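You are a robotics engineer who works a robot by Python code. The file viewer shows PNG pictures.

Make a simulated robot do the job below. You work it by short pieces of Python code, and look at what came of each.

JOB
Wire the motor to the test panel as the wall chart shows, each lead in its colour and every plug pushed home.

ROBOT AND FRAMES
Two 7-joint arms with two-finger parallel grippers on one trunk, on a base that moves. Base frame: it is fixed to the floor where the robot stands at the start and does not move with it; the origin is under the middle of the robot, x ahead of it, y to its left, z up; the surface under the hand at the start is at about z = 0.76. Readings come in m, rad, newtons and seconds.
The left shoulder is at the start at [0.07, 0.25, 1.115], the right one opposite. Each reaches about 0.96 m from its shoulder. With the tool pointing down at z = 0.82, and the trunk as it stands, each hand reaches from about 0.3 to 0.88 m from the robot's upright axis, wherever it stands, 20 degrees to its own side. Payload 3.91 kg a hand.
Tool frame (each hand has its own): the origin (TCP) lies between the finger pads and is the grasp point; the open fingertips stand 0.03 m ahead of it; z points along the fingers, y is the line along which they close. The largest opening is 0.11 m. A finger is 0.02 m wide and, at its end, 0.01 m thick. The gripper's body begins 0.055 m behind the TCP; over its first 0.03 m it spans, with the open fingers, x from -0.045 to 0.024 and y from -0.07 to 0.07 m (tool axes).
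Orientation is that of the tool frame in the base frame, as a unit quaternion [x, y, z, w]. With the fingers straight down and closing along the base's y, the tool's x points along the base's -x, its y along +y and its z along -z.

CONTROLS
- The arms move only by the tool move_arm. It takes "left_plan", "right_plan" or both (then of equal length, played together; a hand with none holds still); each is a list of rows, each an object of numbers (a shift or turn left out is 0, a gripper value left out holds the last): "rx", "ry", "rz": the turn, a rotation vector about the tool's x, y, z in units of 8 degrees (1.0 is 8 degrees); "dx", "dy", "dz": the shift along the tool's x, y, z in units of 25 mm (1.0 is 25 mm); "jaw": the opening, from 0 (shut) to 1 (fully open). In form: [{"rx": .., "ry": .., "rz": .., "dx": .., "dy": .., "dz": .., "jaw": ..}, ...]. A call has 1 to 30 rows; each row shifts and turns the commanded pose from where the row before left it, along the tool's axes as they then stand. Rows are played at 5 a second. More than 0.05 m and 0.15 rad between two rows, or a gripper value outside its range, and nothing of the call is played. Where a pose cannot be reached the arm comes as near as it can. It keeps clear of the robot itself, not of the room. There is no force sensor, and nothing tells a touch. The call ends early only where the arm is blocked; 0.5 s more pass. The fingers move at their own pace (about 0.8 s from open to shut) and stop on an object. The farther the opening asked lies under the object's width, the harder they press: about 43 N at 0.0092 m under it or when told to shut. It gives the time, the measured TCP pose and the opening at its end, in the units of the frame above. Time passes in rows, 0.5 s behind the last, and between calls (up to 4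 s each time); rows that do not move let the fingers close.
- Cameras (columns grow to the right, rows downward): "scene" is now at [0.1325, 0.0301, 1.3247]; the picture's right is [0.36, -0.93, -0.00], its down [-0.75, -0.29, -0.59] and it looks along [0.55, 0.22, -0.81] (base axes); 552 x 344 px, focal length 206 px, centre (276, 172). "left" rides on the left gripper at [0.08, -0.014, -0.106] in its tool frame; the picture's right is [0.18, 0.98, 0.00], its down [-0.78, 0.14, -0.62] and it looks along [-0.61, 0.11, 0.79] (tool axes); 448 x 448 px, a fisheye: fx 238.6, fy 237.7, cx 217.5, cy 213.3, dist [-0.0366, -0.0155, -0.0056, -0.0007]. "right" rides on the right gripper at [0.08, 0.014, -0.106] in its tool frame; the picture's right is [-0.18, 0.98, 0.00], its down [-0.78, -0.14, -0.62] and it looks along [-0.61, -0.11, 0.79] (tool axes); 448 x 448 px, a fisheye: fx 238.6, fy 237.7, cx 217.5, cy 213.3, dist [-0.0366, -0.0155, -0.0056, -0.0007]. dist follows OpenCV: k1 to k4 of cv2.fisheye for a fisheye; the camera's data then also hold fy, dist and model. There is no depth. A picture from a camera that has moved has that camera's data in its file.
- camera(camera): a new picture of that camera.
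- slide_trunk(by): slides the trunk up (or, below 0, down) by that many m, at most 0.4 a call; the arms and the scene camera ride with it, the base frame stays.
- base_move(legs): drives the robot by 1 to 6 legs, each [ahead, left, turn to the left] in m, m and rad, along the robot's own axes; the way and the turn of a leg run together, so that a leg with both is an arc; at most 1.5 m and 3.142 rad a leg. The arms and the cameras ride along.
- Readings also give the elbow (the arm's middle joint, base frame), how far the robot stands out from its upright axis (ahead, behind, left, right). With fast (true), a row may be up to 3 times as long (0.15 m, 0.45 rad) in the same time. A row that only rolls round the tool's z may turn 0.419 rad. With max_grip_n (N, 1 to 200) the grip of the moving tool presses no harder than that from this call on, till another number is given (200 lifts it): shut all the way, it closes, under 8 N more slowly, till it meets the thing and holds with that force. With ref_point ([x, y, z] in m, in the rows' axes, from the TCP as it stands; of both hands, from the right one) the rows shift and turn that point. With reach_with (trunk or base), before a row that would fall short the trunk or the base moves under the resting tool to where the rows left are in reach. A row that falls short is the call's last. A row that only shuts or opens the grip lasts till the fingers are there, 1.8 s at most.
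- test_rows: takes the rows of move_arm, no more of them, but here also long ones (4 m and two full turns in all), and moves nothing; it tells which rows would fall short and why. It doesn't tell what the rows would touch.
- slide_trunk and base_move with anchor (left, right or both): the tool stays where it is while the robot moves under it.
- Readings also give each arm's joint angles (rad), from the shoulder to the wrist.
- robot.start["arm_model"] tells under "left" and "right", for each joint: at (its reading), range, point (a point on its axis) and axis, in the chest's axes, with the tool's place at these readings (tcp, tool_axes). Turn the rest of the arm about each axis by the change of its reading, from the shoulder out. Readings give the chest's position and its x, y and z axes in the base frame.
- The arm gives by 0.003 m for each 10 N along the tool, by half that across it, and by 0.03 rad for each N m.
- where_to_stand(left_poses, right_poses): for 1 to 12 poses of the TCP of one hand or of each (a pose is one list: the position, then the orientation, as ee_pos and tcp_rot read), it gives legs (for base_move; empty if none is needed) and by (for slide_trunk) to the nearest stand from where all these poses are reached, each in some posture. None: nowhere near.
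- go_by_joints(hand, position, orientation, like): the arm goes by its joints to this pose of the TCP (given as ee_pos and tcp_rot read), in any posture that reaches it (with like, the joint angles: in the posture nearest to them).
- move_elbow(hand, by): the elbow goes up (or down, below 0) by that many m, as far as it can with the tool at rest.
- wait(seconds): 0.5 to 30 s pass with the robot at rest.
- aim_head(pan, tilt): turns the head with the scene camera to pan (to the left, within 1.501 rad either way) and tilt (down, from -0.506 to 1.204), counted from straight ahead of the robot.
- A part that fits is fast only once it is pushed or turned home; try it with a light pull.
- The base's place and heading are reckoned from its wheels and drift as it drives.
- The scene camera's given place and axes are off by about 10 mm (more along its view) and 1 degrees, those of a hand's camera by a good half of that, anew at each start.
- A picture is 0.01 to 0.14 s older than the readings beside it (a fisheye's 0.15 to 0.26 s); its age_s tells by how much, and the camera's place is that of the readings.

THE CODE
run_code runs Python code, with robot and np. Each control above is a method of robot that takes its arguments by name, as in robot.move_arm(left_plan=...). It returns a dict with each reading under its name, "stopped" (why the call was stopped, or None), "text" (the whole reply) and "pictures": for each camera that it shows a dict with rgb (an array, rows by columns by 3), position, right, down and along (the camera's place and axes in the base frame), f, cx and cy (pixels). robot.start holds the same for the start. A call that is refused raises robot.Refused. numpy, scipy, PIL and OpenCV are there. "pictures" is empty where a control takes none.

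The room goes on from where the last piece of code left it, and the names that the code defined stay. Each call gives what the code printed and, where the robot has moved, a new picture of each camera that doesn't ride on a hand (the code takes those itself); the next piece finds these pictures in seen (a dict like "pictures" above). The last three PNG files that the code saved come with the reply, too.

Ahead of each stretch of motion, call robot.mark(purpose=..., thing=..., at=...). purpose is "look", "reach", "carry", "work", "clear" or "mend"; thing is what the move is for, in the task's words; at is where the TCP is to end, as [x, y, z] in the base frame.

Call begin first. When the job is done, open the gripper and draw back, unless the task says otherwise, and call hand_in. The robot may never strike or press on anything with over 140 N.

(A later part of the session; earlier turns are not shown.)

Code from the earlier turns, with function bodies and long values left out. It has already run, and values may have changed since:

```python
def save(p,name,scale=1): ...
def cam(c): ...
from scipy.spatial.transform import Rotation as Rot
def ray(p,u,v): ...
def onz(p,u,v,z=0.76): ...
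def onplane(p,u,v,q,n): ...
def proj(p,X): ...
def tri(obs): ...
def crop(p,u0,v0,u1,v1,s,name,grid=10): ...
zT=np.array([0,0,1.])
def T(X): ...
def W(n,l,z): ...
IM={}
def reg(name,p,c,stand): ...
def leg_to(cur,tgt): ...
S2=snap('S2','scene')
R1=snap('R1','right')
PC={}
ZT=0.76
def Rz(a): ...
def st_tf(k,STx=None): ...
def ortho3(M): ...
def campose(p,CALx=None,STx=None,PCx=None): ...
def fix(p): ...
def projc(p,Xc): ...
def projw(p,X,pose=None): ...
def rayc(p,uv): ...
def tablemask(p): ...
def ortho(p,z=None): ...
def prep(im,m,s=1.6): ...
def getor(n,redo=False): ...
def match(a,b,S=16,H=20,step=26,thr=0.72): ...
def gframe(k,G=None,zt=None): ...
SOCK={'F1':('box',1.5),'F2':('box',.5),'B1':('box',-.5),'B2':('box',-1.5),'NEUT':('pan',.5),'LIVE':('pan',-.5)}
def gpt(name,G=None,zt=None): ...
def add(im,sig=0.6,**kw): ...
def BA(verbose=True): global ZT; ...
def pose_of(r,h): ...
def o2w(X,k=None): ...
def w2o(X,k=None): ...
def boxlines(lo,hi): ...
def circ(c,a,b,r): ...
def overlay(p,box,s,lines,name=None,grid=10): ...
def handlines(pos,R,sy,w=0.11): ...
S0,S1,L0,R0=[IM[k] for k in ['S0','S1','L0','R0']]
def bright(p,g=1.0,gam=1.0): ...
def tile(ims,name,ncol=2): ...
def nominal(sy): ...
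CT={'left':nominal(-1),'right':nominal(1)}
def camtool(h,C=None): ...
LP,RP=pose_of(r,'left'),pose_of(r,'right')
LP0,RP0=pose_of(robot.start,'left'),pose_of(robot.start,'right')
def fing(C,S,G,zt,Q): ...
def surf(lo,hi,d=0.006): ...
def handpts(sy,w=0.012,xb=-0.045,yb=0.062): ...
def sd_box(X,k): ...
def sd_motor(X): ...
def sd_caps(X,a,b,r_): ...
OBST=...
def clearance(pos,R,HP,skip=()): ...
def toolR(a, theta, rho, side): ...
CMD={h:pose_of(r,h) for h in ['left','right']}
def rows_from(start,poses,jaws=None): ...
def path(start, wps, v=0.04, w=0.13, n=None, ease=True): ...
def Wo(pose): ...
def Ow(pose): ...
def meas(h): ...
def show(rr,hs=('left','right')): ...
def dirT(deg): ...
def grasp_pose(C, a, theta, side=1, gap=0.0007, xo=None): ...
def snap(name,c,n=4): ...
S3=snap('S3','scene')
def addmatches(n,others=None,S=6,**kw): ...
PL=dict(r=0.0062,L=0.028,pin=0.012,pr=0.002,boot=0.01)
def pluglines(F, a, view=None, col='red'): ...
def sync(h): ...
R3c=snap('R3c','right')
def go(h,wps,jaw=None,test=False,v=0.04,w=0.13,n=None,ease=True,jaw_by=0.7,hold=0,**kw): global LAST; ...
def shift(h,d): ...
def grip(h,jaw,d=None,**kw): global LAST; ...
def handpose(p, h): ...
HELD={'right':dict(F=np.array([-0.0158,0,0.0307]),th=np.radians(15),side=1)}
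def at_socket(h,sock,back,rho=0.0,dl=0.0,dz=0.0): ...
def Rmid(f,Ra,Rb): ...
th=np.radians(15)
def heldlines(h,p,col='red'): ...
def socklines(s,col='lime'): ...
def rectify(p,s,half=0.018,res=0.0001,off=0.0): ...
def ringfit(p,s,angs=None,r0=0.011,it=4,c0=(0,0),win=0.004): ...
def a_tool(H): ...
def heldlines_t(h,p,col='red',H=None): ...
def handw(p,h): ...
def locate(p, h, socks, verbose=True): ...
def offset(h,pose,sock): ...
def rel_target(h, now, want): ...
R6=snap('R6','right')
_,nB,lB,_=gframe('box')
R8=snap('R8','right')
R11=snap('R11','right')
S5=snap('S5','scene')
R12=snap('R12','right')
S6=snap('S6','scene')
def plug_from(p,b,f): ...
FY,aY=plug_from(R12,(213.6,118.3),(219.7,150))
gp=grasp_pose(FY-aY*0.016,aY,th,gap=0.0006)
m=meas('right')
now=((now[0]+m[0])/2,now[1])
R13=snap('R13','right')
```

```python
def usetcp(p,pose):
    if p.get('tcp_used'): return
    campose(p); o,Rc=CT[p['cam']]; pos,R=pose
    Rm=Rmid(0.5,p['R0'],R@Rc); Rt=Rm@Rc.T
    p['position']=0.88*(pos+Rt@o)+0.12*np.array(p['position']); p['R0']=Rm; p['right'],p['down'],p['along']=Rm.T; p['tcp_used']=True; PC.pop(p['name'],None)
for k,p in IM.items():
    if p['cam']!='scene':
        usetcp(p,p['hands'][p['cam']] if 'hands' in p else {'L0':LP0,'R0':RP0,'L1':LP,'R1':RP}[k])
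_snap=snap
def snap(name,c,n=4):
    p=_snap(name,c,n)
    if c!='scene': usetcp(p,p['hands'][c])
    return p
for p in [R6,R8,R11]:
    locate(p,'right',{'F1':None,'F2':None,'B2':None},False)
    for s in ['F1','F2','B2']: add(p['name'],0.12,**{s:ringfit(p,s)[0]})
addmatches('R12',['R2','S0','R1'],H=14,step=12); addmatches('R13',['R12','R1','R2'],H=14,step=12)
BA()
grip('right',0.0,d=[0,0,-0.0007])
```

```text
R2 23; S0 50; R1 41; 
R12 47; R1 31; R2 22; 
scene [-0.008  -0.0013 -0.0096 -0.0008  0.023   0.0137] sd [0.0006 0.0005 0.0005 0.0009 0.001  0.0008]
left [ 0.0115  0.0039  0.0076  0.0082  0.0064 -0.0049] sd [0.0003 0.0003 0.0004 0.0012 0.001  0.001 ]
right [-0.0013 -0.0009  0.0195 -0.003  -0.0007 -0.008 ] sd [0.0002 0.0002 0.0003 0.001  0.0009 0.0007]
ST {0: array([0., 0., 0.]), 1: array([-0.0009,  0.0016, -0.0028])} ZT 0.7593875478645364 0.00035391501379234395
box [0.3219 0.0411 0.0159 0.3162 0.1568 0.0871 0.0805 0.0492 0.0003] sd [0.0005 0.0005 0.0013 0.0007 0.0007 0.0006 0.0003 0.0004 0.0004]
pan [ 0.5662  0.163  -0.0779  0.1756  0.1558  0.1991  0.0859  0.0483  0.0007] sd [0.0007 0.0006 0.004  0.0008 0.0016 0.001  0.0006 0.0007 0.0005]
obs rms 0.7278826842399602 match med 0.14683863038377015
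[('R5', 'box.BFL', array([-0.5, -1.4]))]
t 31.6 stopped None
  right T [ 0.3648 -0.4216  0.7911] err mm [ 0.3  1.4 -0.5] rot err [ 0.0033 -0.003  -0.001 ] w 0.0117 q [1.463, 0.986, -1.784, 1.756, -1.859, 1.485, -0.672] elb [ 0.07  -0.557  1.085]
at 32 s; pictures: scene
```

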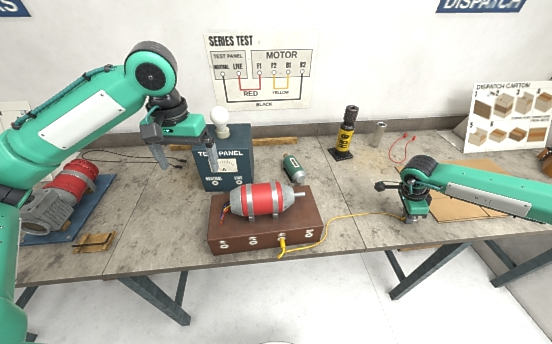

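```python
HELD['right']['F']=np.array([-0.0165,-0.0001,0.0315])
pre=at_socket('right','F2',PL['pin']+0.010)
p0,R0_=Ow(CMD['right'])
wps=[(p0+zT*0.03,R0_),(W(0.31,-0.30,0.87),toolR(dirT(-72),th,0,1)),(W(0.245,-0.10,0.875),toolR(dirT(-25),th,0,1)),(W(0.245,0.05,0.86),toolR(dirT(0),th,0,1)),(pre[0]-nB*0.015,pre[1]),pre]
poses=go('right',wps,test=True,hold=2)
HP=handpts(1)
OBST['yB1']=lambda X:sd_caps(X,gpt('B1'),gpt('B1')-nB*0.05,0.007)
print([ (round(c[0],3),c[1],c[2]) for c in [clearance(*Ow(x),HP) for x in poses]])
robot.mark(purpose="carry",thing="yellow lead's second plug to F2",at=[float(x) for x in w2o(at_socket('right','F2',0)[0])])
go('right',wps,hold=2)
R14=snap('R14','right'); S7=snap('S7','scene')
save(R14,'right.png',2.5)
tile([overlay(bright(p,2.0,0.8),(190,140,250,250),11,heldlines_t('right',p)+socklines(s),None,5) for p,s in ((R6,'B1'),(R14,'F2'))],'c1.png')
```

```text
21 rows
every row is in reach
[(0.016, 'fing', 'table'), (0.037, 'fing', 'table'), (0.053, 'fing', 'table'), (0.065, 'fing', 'table'), (0.074, 'fing', 'table'), (0.078, 'fing', 'table'), (0.08, 'fing', 'table'), (0.081, 'fing', 'table'), (0.082, 'fing', 'table'), (0.07, 'fing', 'box'), (0.056, 'fing', 'box'), (0.052, 'fing', 'box'), (0.057, 'fing', 'box'), (0.051, 'fing', 'yB1'), (0.032, 'fing', 'yB1'), (0.029, 'fing', 'yB1'), (0.042, 'fing', 'yB1'), (0.043, 'fing', 'box'), (0.029, 'fing', 'box'), (0.029, 'fing', 'box'), (0.029, 'fing', 'box')]
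t 36.5 stopped None
  right T [0.2767 0.0829 0.835 ] err mm [1.1 2.5 0.2] rot err [ 0.0029  0.0018 -0.0053] w 0.0117 q [1.508, 0.068, -1.78, 2.07, -1.99, 1.478, -1.3] elb [ 0.296 -0.28   1.081]
at 37 s; pictures: scene, right.png, c1.png
```

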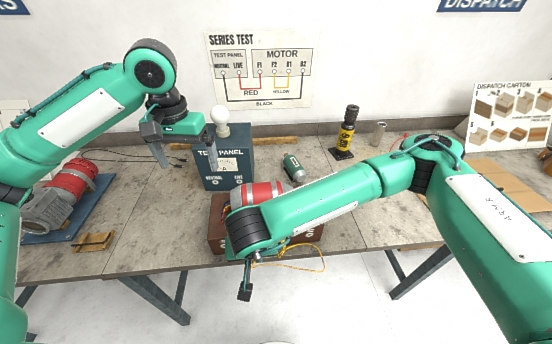

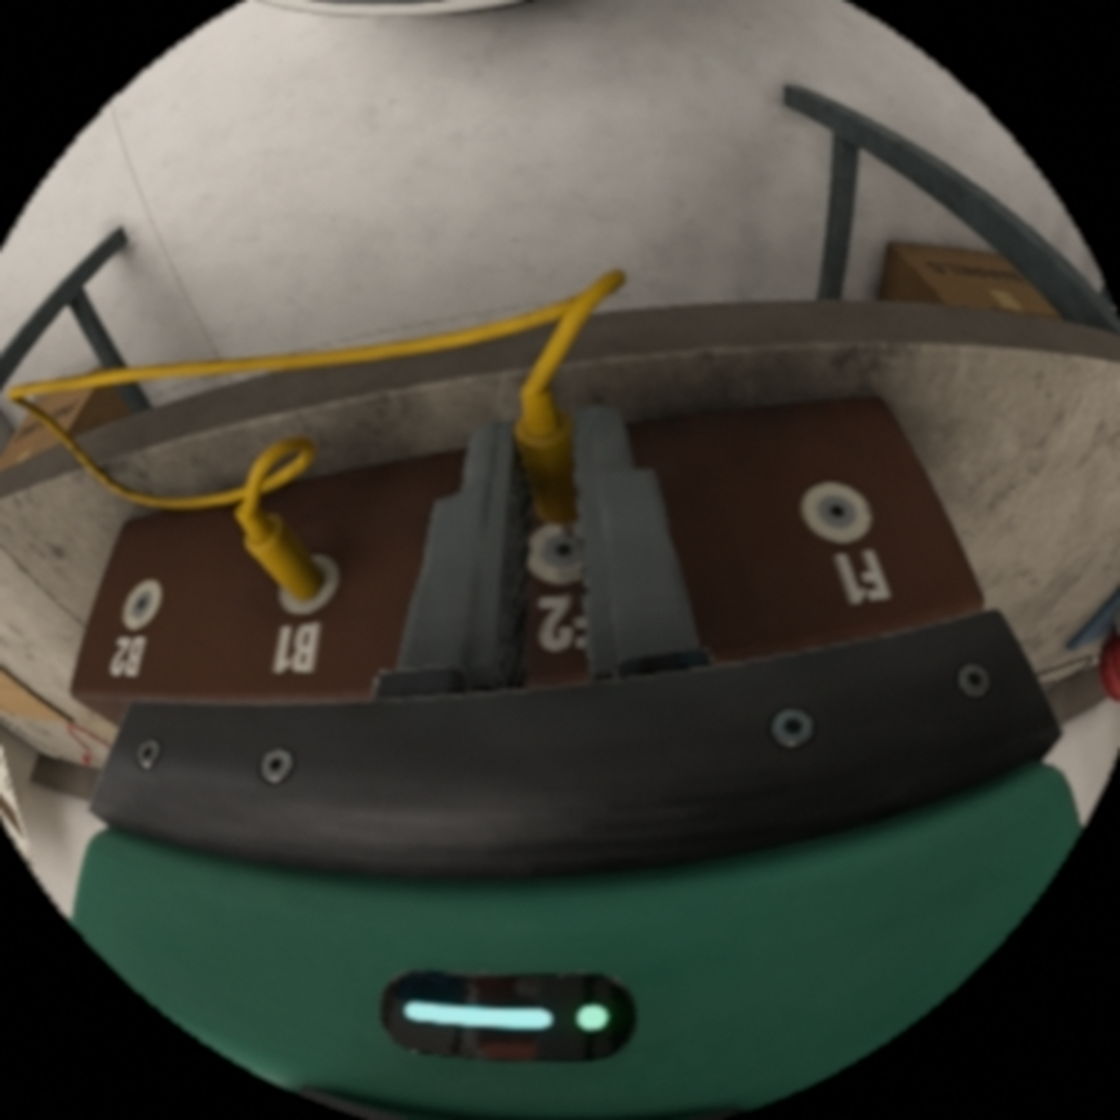

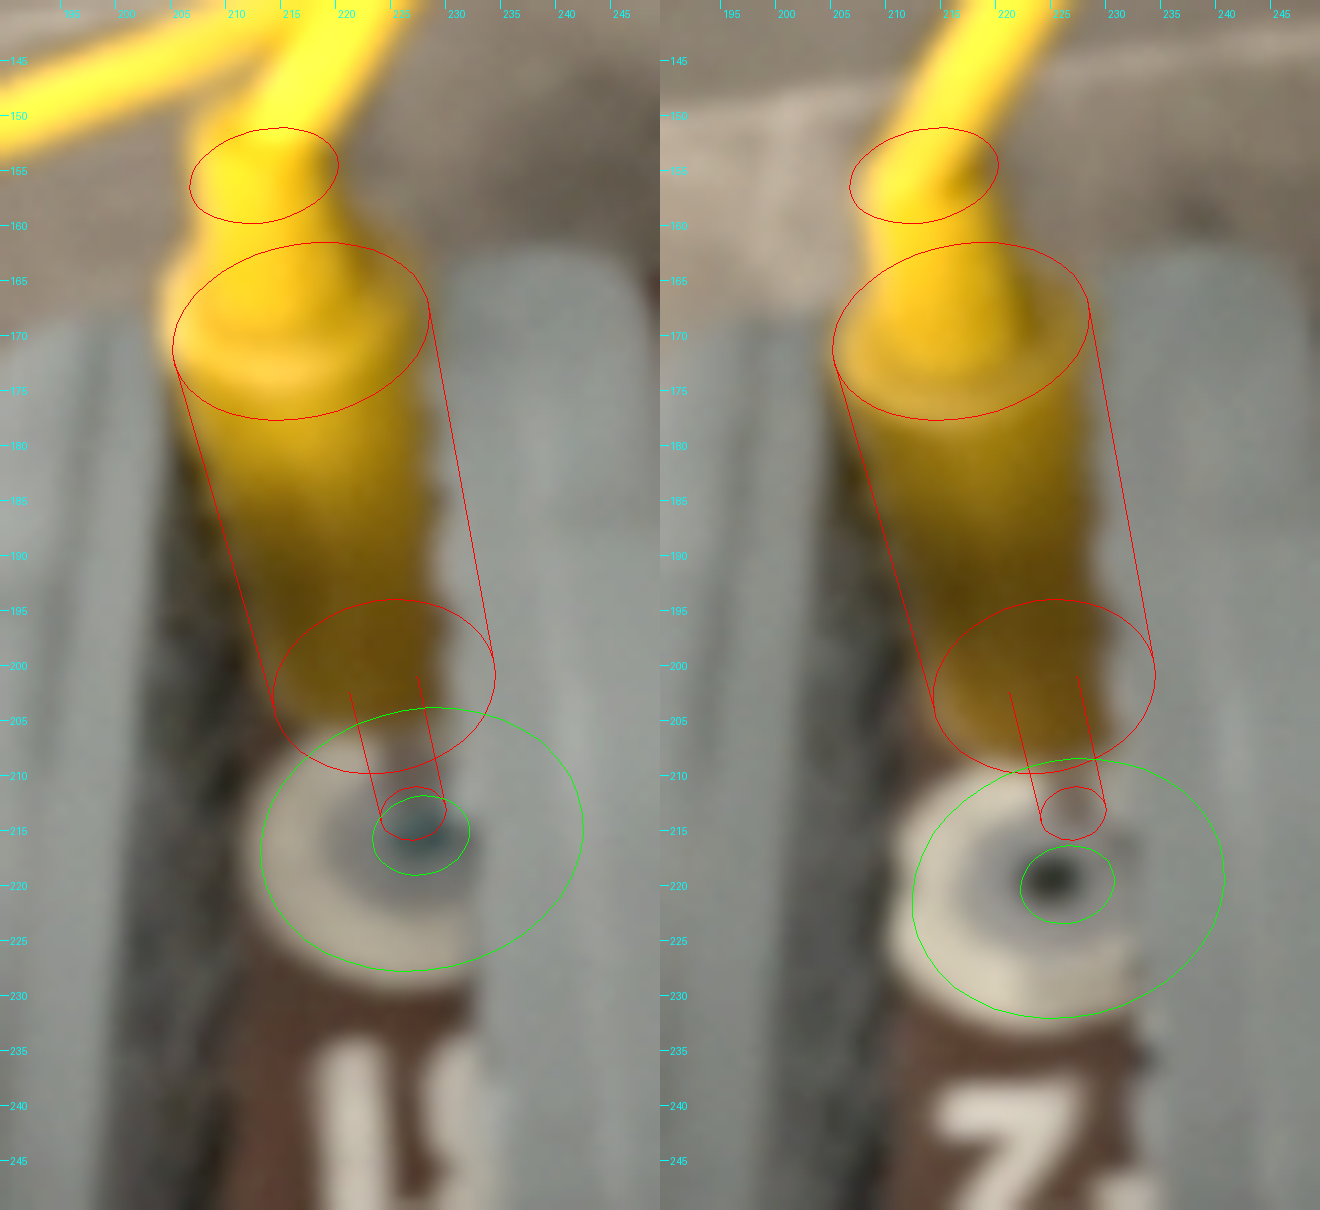

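```python
HELD['right']['F']=np.array([-0.0166,-0.0001,0.0314])
now=locate(R14,'right',{'F1':None,'B2':None,'F2':range(70,200,6)}); offset('right',now,'F2')
now=locate(R11,'right',{'F1':None,'B2':None,'F2':None}); Hs=HELD['right']['F']; HELD['right']['F']=np.array([-0.0146,-0.0001,0.0322]); offset('right',now,'B1'); HELD['right']['F']=Hs
def homelines(s,p,d=0.001,col='red'):
    o,n,l,g=gframe(SOCK[s][0]); return pluglines(gpt(s)+n*d,n,fix(p)['position'],col)
overlay(bright(R14,2.0,0.8),(80,185,150,260),14,homelines('B1',R14)+socklines('B1'),'c1.png',5);
```

```text
{'F1': (array([-0.06, -0.05]), np.float64(10.95), 45), 'B2': (array([-0.16, -0.03]), np.float64(11.14), 45), 'F2': (array([0.24, 0.19]), np.float64(10.99), 21)} corr [ 0.0001  0.0002 -0.0003  0.0004  0.0036  0.0004] res [ 0.9  0.4  0.7  0.2 -1.8 -0.8]
tip rel. socket mm (in,left,up) [-7.91  2.12  0.96] F gap 20.41 axis deg (left,up) [-0.18  0.07]
{'F1': (array([ 0.06, -0.02]), np.float64(11.15), 45), 'B2': (array([-0., -0.]), np.float64(10.93), 45), 'F2': (array([-0.02,  0.02]), np.float64(10.9), 45)} corr [-0.0003 -0.0002  0.0009  0.     -0.0009  0.0002] res [-0.2  0.2  0.   0.   0.1 -0.2]
tip rel. socket mm (in,left,up) [13.53  0.06 -0.72] F gap -1.03 axis deg (left,up) [ 0.19 -0.27]
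at 37 s; pictures: c1.png
```

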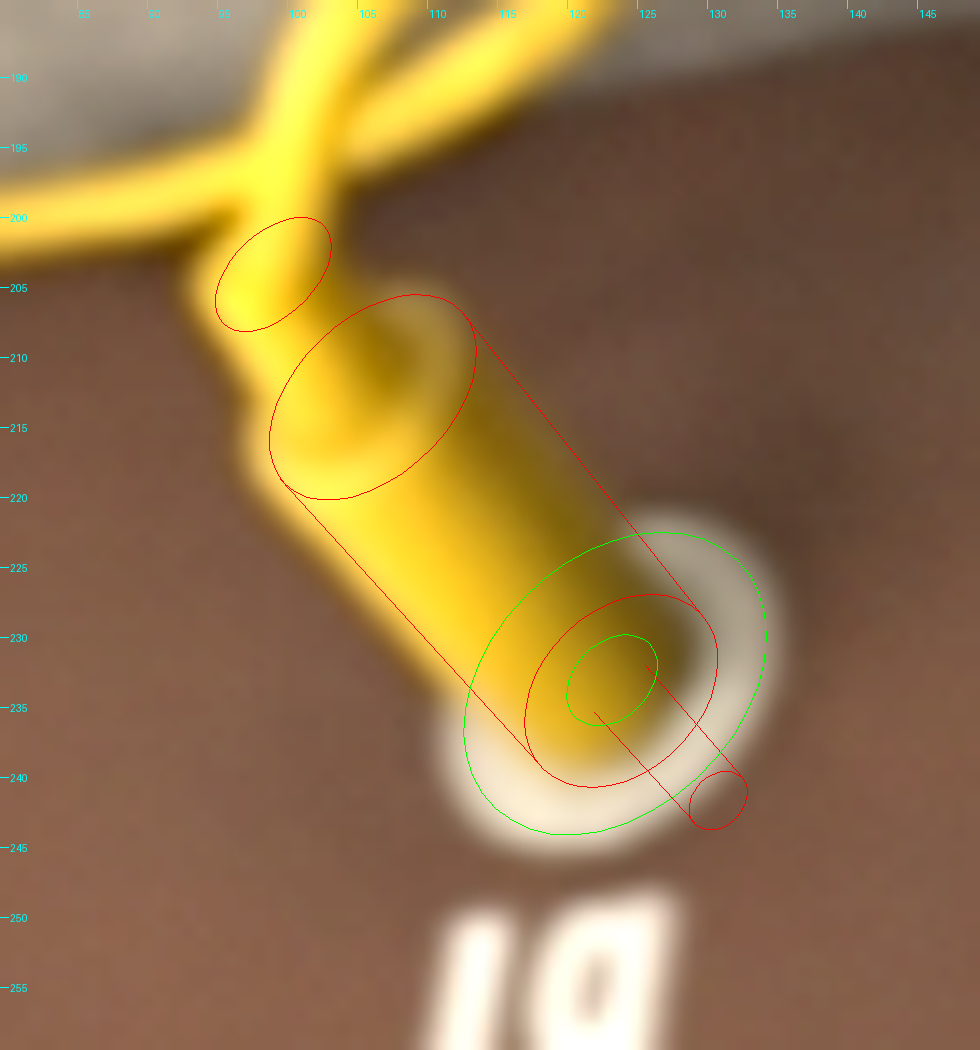

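```python
now=locate(R14,'right',{'F1':None,'B2':None},False); offset('right',now,'F2')
go('right',[rel_target('right',now,at_socket('right','F2',PL['pin']+0.0025,dz=-0.0003))],n=2,ease=False,hold=2)
R15=snap('R15','right')
now=locate(R15,'right',{'F1':None,'B2':None}); offset('right',now,'F2')
overlay(bright(R15,2.0,0.8),(190,170,250,250),12,heldlines_t('right',R15)+socklines('F2'),'c1.png',5);
```

```text
tip rel. socket mm (in,left,up) [-7.64  2.43  0.81] F gap 20.14 axis deg (left,up) [-0.31  0.07]
t 37.4 stopped None
  right T [0.2823 0.0805 0.8338] err mm [1.5 2.7 0.1] rot err [ 0.0038  0.0013 -0.0028] w 0.0117 q [1.51, 0.077, -1.782, 2.061, -1.988, 1.468, -1.325] elb [ 0.293 -0.282  1.083]
{'F1': (array([-0.01, -0.01]), np.float64(10.87), 45), 'B2': (array([0.05, 0.01]), np.float64(11.19), 45)} corr [-0.0003 -0.0001 -0.001   0.0001 -0.0006  0.0009] res [ 0.1  0.1 -0.2 -0.1]
tip rel. socket mm (in,left,up) [-3.45 -0.96 -0.08] F gap 15.95 axis deg (left,up) [ 0.1  -0.05]
at 37 s; pictures: scene, c1.png
```

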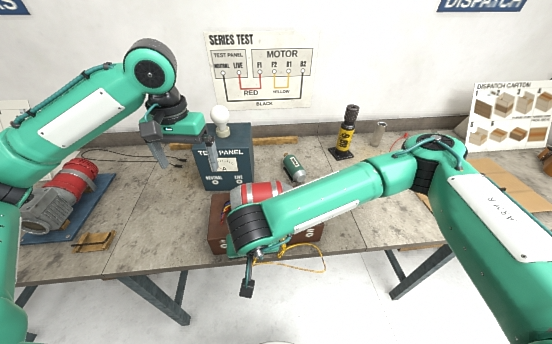

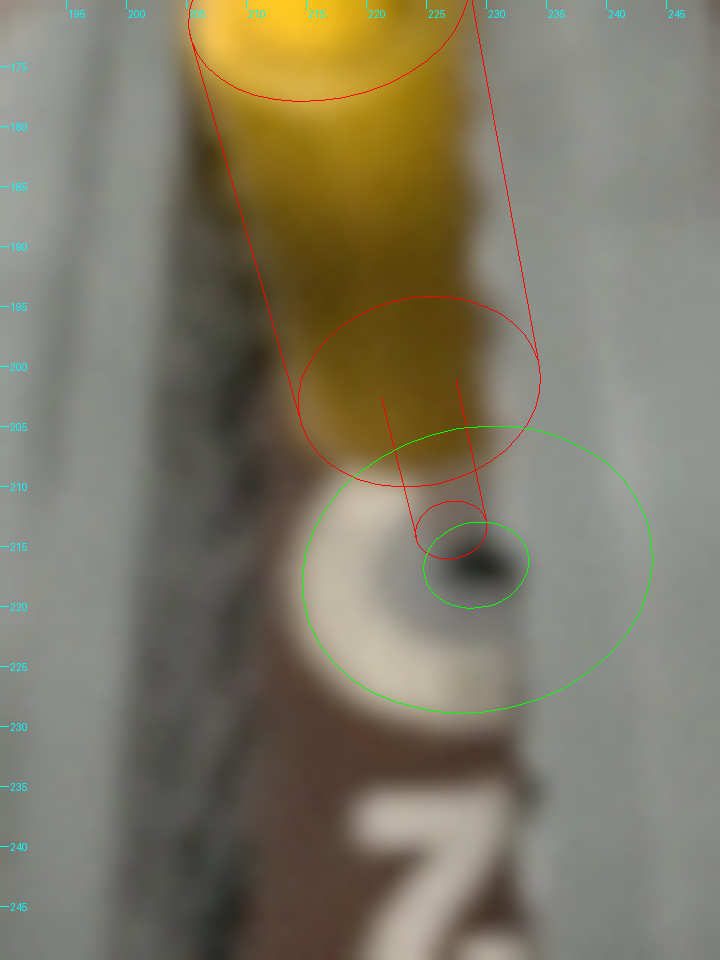

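```python
robot.mark(purpose="work",thing="push yellow plug home in F2",at=[float(x) for x in w2o(at_socket('right','F2',0)[0])])
w1=rel_target('right',now,at_socket('right','F2',PL['pin']+0.002,dz=-0.0003)); w2=rel_target('right',now,at_socket('right','F2',PL['pin']-0.005,dz=-0.0003))
go('right',[w1,w2],v=0.003,ease=False,hold=2)
R16=snap('R16','right')
now=locate(R16,'right',{'F1':None,'B2':None}); tip=offset('right',now,'F2')
if tip@nB>0.0028:
    go('right',[shift('right',nB*0.0145)],v=0.004,ease=False,hold=2)
    R17=snap('R17','right')
    now=locate(R17,'right',{'F1':None,'B2':None}); tip=offset('right',now,'F2')
    tile([overlay(bright(p,2.0,0.8),(190,140,250,250),11,heldlines_t('right',p)+socklines('F2'),None,5) for p in (R16,R17)],'c1.png')
```

```text
t 38.5 stopped None
  right T [0.2883 0.0806 0.835 ] err mm [-0.4  0.7  1.5] rot err [ 0.0055 -0.0013 -0.0012] w 0.0117 q [1.511, 0.075, -1.78, 2.044, -1.988, 1.464, -1.34] elb [ 0.294 -0.282  1.083]
{'F1': (array([-0.01, -0.  ]), np.float64(10.87), 45), 'B2': (array([0.01, 0.01]), np.float64(11.14), 45)} corr [ 0.0007 -0.0006 -0.0006  0.0004  0.0005  0.0003] res [ 0.1 -0.  -0.  -0.1]
tip rel. socket mm (in,left,up) [2.95 0.27 0.6 ] F gap 9.55 axis deg (left,up) [0.13 0.19]
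t 39.8 stopped None
  right T [0.2974 0.0815 0.835 ] err mm [-5.6 -0.8  1.5] rot err [-0.001   0.0076  0.002 ] w 0.0117 q [1.513, 0.077, -1.777, 2.011, -1.967, 1.452, -1.379] elb [ 0.293 -0.281  1.084]
{'F1': (array([-0.  , -0.01]), np.float64(10.89), 45), 'B2': (array([0.03, 0.01]), np.float64(11.2), 45)} corr [ 0.0001  0.0001 -0.0005  0.     -0.0001  0.0008] res [ 0.   0.1 -0.1 -0.1]
tip rel. socket mm (in,left,up) [12.21  0.2   0.61] F gap 0.29 axis deg (left,up) [ 0.21 -0.45]
at 40 s; pictures: scene, c1.png
```

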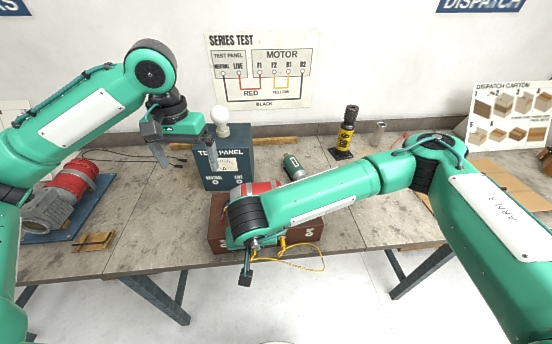

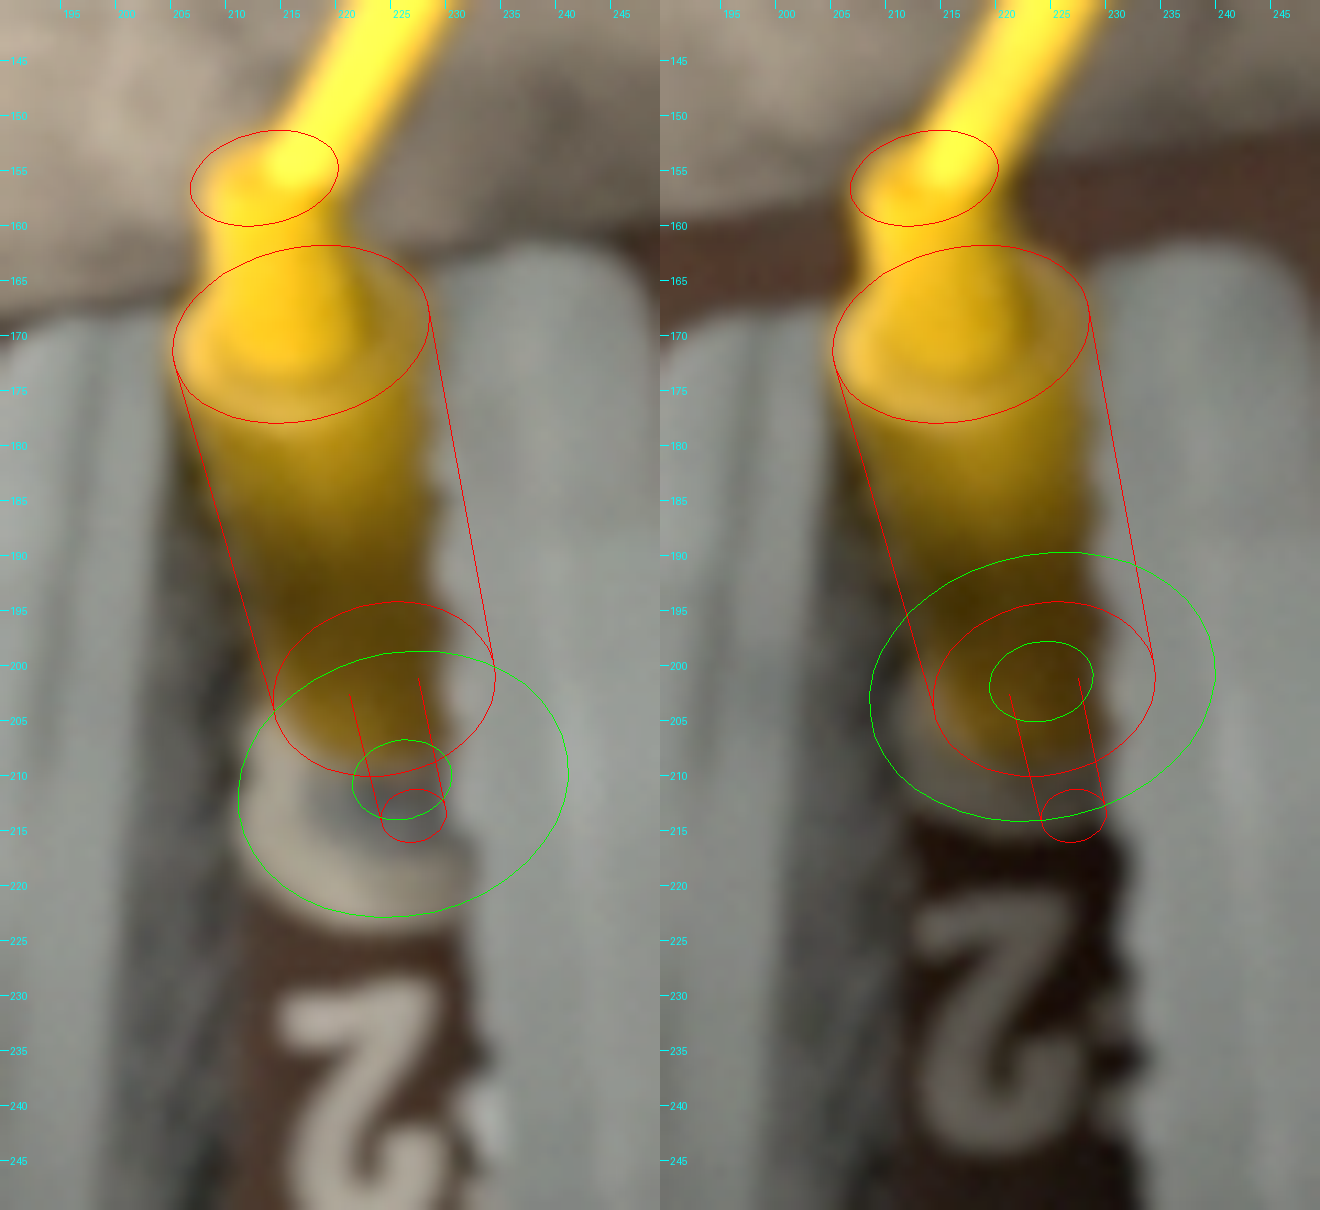

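```python
go('right',[shift('right',-nB*0.0080)],n=2,ease=False,hold=2)
R18=snap('R18','right')
now=locate(R18,'right',{'F1':None,'B2':None}); tip=offset('right',now,'F2')
tile([overlay(bright(p,2.0,0.8),(190,140,250,250),11,heldlines_t('right',p)+socklines('F2'),None,5) for p in (R17,R18)],'c1.png')
S8=snap('S8','scene')
tile([crop(bright(R0,1.3),190,235,240,275,14,'t.jpg',5),crop(bright(R1,1.3),115,245,165,285,14,'t.jpg',5),crop(S0,405,95,455,135,14,'t.jpg',5),crop(S2,385,120,435,160,14,'t.jpg',5)],'c2.png')
```

```text
t 40.7 stopped None
  right T [0.2971 0.0816 0.8346] err mm [1.4 2.5 1.1] rot err [ 0.0036 -0.0018 -0.0014] w 0.0117 q [1.515, 0.075, -1.78, 2.025, -1.983, 1.459, -1.36] elb [ 0.295 -0.282  1.086]
{'F1': (array([-0., -0.]), np.float64(10.88), 45), 'B2': (array([0.03, 0.01]), np.float64(11.19), 45)} corr [-0.0001  0.     -0.0005 -0.     -0.0003  0.    ] res [ 0.  -0.  -0.1  0. ]
tip rel. socket mm (in,left,up) [12.13  0.13  0.74] F gap 0.37 axis deg (left,up) [0.12 0.23]
at 41 s; pictures: scene, c1.png, c2.png
```

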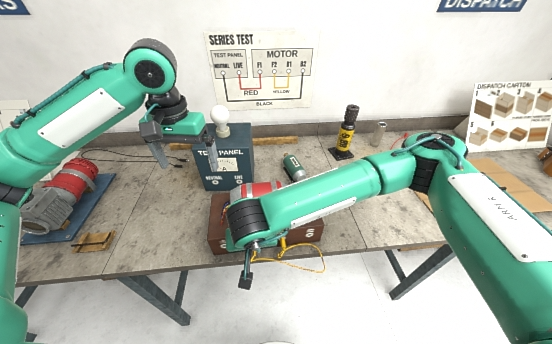

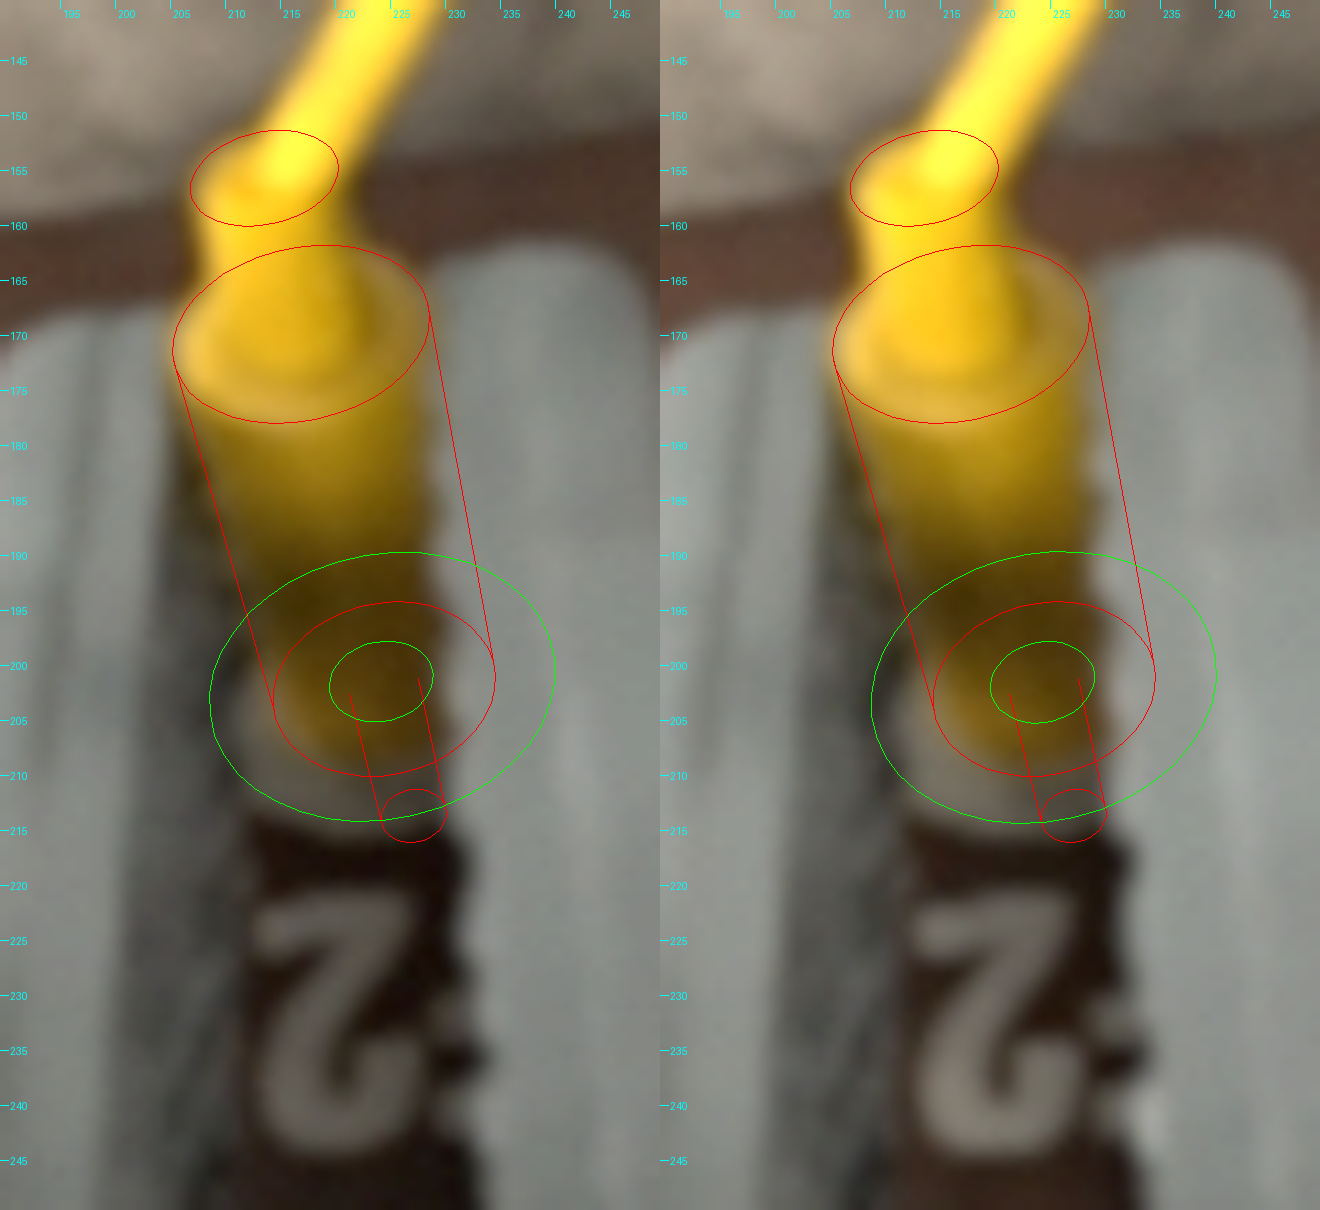

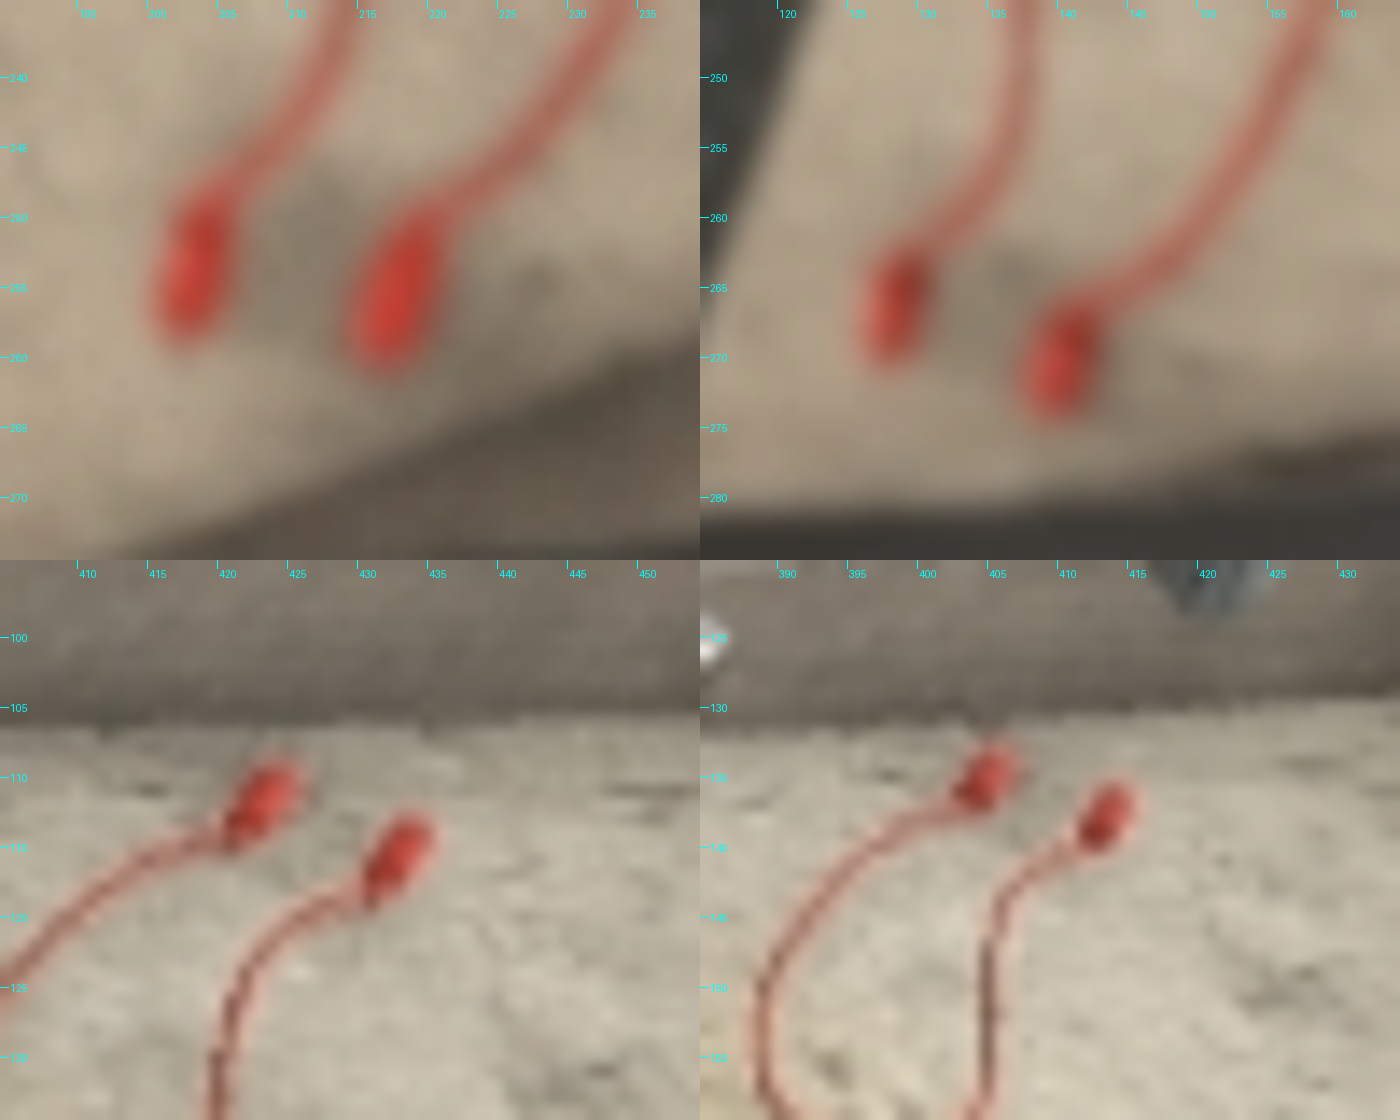

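```python
def cambox(sy,m=0.0):
    o,Rc=nominal(sy); return o,Rc,np.array([-.013-m,-.013-m,-.028-m]),np.array([.013+m,.013+m,0.0+m])
def handlines2(pos,R,sy):
    o,Rc,lo,hi=cambox(sy)
    Ls=[(l,'red') for l in boxlines([-.024,-.058,-.1],[.024,.058,-.055])]+[(l,'cyan') for l in boxlines([-.045,-.022,-.1],[-.024,.022,-.063])]+[(l@Rc.T+o,'magenta') for l in boxlines(lo,hi)]
    return [(l@R.T+pos,c) for l,c in Ls]
tile([overlay(S3,(375,150,445,220),9,handlines2(*Ow(S3['hands']['right']),1)),overlay(S6,(372,160,442,230),9,handlines2(*Ow(S6['hands']['right']),1)),overlay(S5,(255,215,325,285),9,handlines2(*Ow(S5['hands']['right']),1)),overlay(S2,(135,95,205,165),9,handlines2(*Ow(LP),-1))],'c1.png')
def handpts(sy,w=0.012):
    P_={}
    P_['fing']=np.vstack([surf([-.0105,-w/2-.01,0.01],[.0105,w/2+.01,.03],.004),surf([-.012,-w/2-.018,-.055],[.012,w/2+.018,.01])])
    P_['body']=surf([-.024,-.058,-.1],[.024,.058,-.055])
    P_['bump']=surf([-.045,-.024,-.1],[-.024,.024,-.063])
    P_['fl']=np.vstack([circ([0,0,z],[1,0,0],[0,1,0],.038) for z in np.arange(-.15,-.1,.01)])
    u=np.random.RandomState(0).randn(200,3); u/=np.linalg.norm(u,axis=1)[:,None]
    P_['wr']=u*0.052+[0,0,-.19]
    o,Rc,lo,hi=cambox(sy,0.001)
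    P_['cam']=np.vstack([surf(lo,hi)@Rc.T+o,surf([.03,sy*.007-.012,-.122],[.08,sy*.007+.012,-.108])])
    return P_
def Ftool(theta,side,g=0.016):
    a=np.array([1.,0,0]); F=np.array([0,0,ZT+PL['r']]); pos,R=grasp_pose(F-a*g,a,theta,side,gap=0.001); return R.T@(F-pos)
_,nP,lP,_=gframe('pan')
def search(sock,sy,g,sides=(1,-1),ths=range(-20,46,5),rhos=range(-80,81,10),top=6):
    HP=handpts(sy); out=[]
    for side in sides:
        for t_ in ths:
            Ft=Ftool(np.radians(t_),side,g)
            for rho in rhos:
                R=toolR(nP,np.radians(t_),np.radians(rho),side)
                c=min(clearance(gpt(sock)-nP*t-R@Ft,R,HP,skip=[('fing','pan')] if t_>=0 else []) for t in (-0.001,0.018))
                out.append((round(c[0],4),side,t_,rho,c[1],c[2]))
    out.sort(reverse=True)
    for s in sides: print(sock,sy,g,[o for o in out if o[1]==s][:top])
for sy in (1,-1):
    for g in (0.016,0.02): search('LIVE',sy,g)
```

```text
LIVE 1 0.016 [(0.0072, 1, 25, 20, 'body', 'box'), (0.0048, 1, 25, 10, 'cam', 'motor'), (0.0036, 1, 30, 10, 'cam', 'motor'), (0.0034, 1, 25, 30, 'body', 'box'), (0.0017, 1, 25, 40, 'body', 'box'), (0.0016, 1, 20, 80, 'bump', 'pan')]
LIVE 1 0.016 [(0.0055, -1, 10, -30, 'body', 'pan'), (0.0008, -1, 10, -40, 'body', 'box'), (0.0003, -1, 25, 10, 'cam', 'pan'), (-0.0008, -1, 15, -20, 'cam', 'pan'), (-0.0008, -1, 15, -30, 'bump', 'motor'), (-0.0008, -1, 10, 80, 'cam', 'pan')]
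LIVE 1 0.02 [(0.0056, 1, 20, 30, 'bump', 'pan'), (0.0056, 1, 20, 20, 'bump', 'pan'), (0.0056, 1, 20, 10, 'bump', 'pan'), (0.0051, 1, 25, 10, 'cam', 'motor'), (0.0047, 1, 25, 20, 'body', 'box'), (0.0038, 1, 20, 40, 'body', 'box')]
LIVE 1 0.02 [(0.0021, -1, 5, -30, 'body', 'pan'), (0.0021, -1, 5, -40, 'body', 'pan'), (0.0018, -1, 10, -30, 'body', 'box'), (0.0018, -1, -5, -70, 'bump', 'box'), (-0.0008, -1, 10, 80, 'cam', 'pan'), (-0.0009, -1, 25, 10, 'bump', 'motor')]
LIVE -1 0.016 [(0.0034, 1, 25, 30, 'body', 'box'), (0.0017, 1, 25, 40, 'body', 'box'), (0.0016, 1, 20, 80, 'bump', 'pan'), (0.0016, 1, 20, 70, 'bump', 'pan'), (0.0016, 1, 20, 60, 'bump', 'pan'), (0.0016, 1, 20, 50, 'bump', 'pan')]
LIVE -1 0.016 [(0.001, -1, 10, 80, 'bump', 'box'), (0.0008, -1, 10, -40, 'body', 'box'), (-0.0005, -1, 10, 70, 'cam', 'pan'), (-0.0008, -1, 15, -30, 'bump', 'motor'), (-0.0017, -1, -5, -70, 'fing', 'pan'), (-0.0019, -1, 5, 80, 'body', 'pan')]
LIVE -1 0.02 [(0.0056, 1, 20, 30, 'bump', 'pan'), (0.0038, 1, 20, 40, 'body', 'box'), (0.0032, 1, 20, 80, 'body', 'table'), (0.0026, 1, 20, 50, 'body', 'box'), (0.0017, 1, 20, 70, 'body', 'box'), (0.0016, 1, 20, 60, 'body', 'box')]
LIVE -1 0.02 [(0.0021, -1, 5, -40, 'body', 'pan'), (0.0018, -1, -5, -70, 'bump', 'box'), (0.0014, -1, 10, 80, 'bump', 'box'), (-0.0002, -1, 10, 70, 'bump', 'box'), (-0.0016, -1, 5, 80, 'cam', 'pan'), (-0.0021, -1, 15, 80, 'bump', 'box')]
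at 41 s; pictures: c1.png
```

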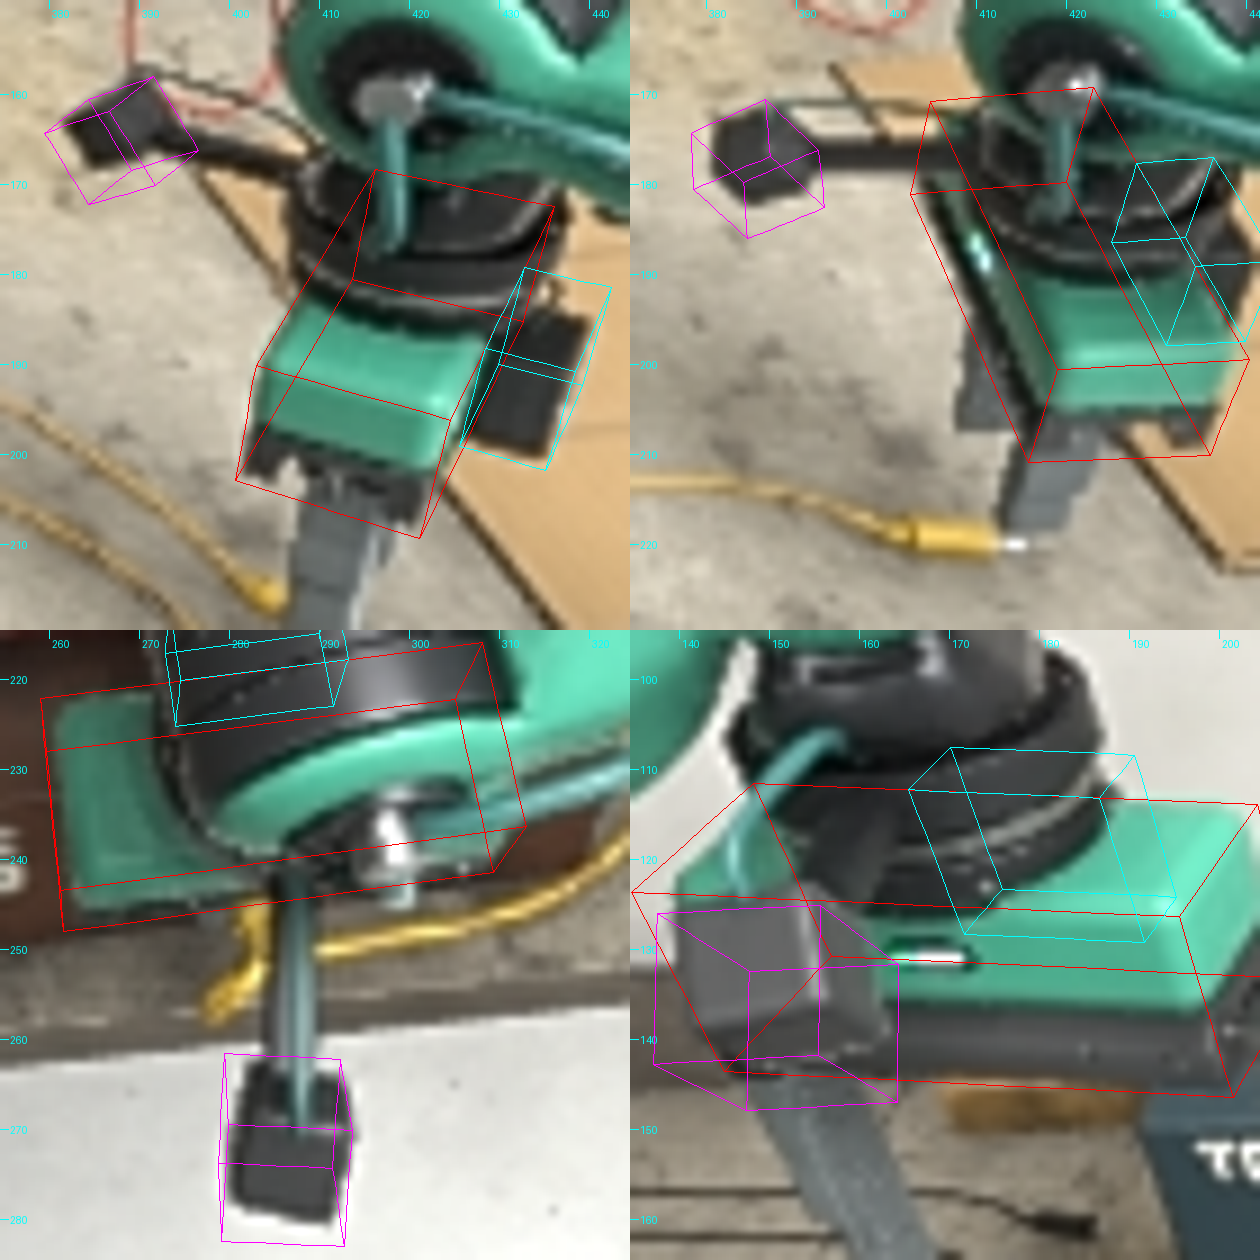

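```python
def triT(v,name=''):
    X,e=tri([(fix(IM[a]),u,v_) for a,u,v_ in v]); print(name,T(X),np.round(e,4)); return X
r1=triT([('S0',423.3,111.7),('R0',217.7,255.7),('R1',140.3,270.5),('S2',405,135)],'r1')
r2=triT([('S0',432.8,115.7),('R0',203.3,254.3),('R1',128.2,266.7),('S2',413.4,137.8)],'r2')
plug_from(R0,(219,252.3),(216.8,259));plug_from(R0,(204,251.3),(202.6,257.3))
triT([('S0',396.5,99.3),('R0',283,244.5),('S2',381,124)],'tube top')
triT([('S0',362,78),('S2',351.7,107.5)],'jack top')
for k,uv in dict(j1=(329.5,125.5),j2=(337.5,140),j3=(357.5,137),card=(403.5,151),card2=(442,221),rloop=(408,146),wall=(420,106),sign=(489,138),signb=(461,108)).items(): print(k,T(onz(fix(S0),*uv,ZT)))
for k,uv in dict(legL=(188,324),legR=(394,299),legRR=(493,286)).items(): print(k,T(onz(fix(S2),*uv,0)))
for k,uv in dict(bloop=(82,153),b1=(183,161),b2=(179,167),edge=(300,257.3),edge2=(60,283.5)).items(): print(k,T(onz(fix(S2),*uv,ZT)))
triT([('S0',195.5,216),('S2',220.3,225.7),('L1',171,78.5)],'red wire end')
triT([('S0',198.5,203),('S2',223.3,211.5),('L1',152,100)],'red wire bend')
triT([('S0',203,199),('S2',229.5,207.5),('L1',139,110)],'red wire start')
triT([('S0',294,161),('S2',300.5,178),('R1',333,124.5)],'small motor front')
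triT([('S0',279.7,131.5),('S2',285,155),('L0',175,207)],'small motor back')
```

```text
r1 [ 0.8339 -0.7161  0.7671] [0.0006 0.0008 0.0003 0.0005]
r2 [ 0.8096 -0.7487  0.7636] [0.0005 0.0002 0.001  0.0008]
len 0.029 dir -45.5 F [ 0.8447 -0.7271  0.7658]
len 0.0256 dir -44.5 F [ 0.8171 -0.7566  0.7658]
tube top [ 0.7821 -0.5198  0.8729] [0.0013 0.0003 0.0016]
jack top [ 0.7532 -0.3415  0.9768] [0.0001 0.0001]
j1 [ 0.7768 -0.2878  0.7594]
j2 [ 0.6916 -0.3006  0.7594]
j3 [ 0.7035 -0.3841  0.7594]
card [ 0.6202 -0.5352  0.7594]
card2 [ 0.3418 -0.5292  0.7594]
rloop [ 0.6443 -0.5638  0.7594]
wall [ 0.8849 -0.7304  0.7594]
sign [ 0.6683 -0.9078  0.7594]
signb [ 0.8605 -0.9108  0.7594]
legL [0.3337 0.4832 0.    ]
legR [ 0.3039 -0.6744  0.    ]
legRR [ 0.2927 -1.3067  0.    ]
bloop [0.8852 0.8384 0.7594]
b1 [0.7703 0.3698 0.7594]
b2 [0.7315 0.3789 0.7594]
edge [ 0.2835 -0.0498  0.7594]
edge2 [0.2947 0.5921 0.7594]
red wire end [0.36   0.1663 0.8481] [0.0006 0.     0.0006]
red wire bend [0.379  0.1513 0.8848] [0.002  0.0018 0.0021]
red wire start [0.3866 0.1367 0.8912] [0.0037 0.001  0.0035]
small motor front [ 0.567  -0.1112  0.7948] [0.0006 0.0012 0.0008]
small motor back [ 0.708  -0.0738  0.7997] [0.0005 0.0007 0.0002]
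at 41 s; pictures: none, as the robot has not moved
```

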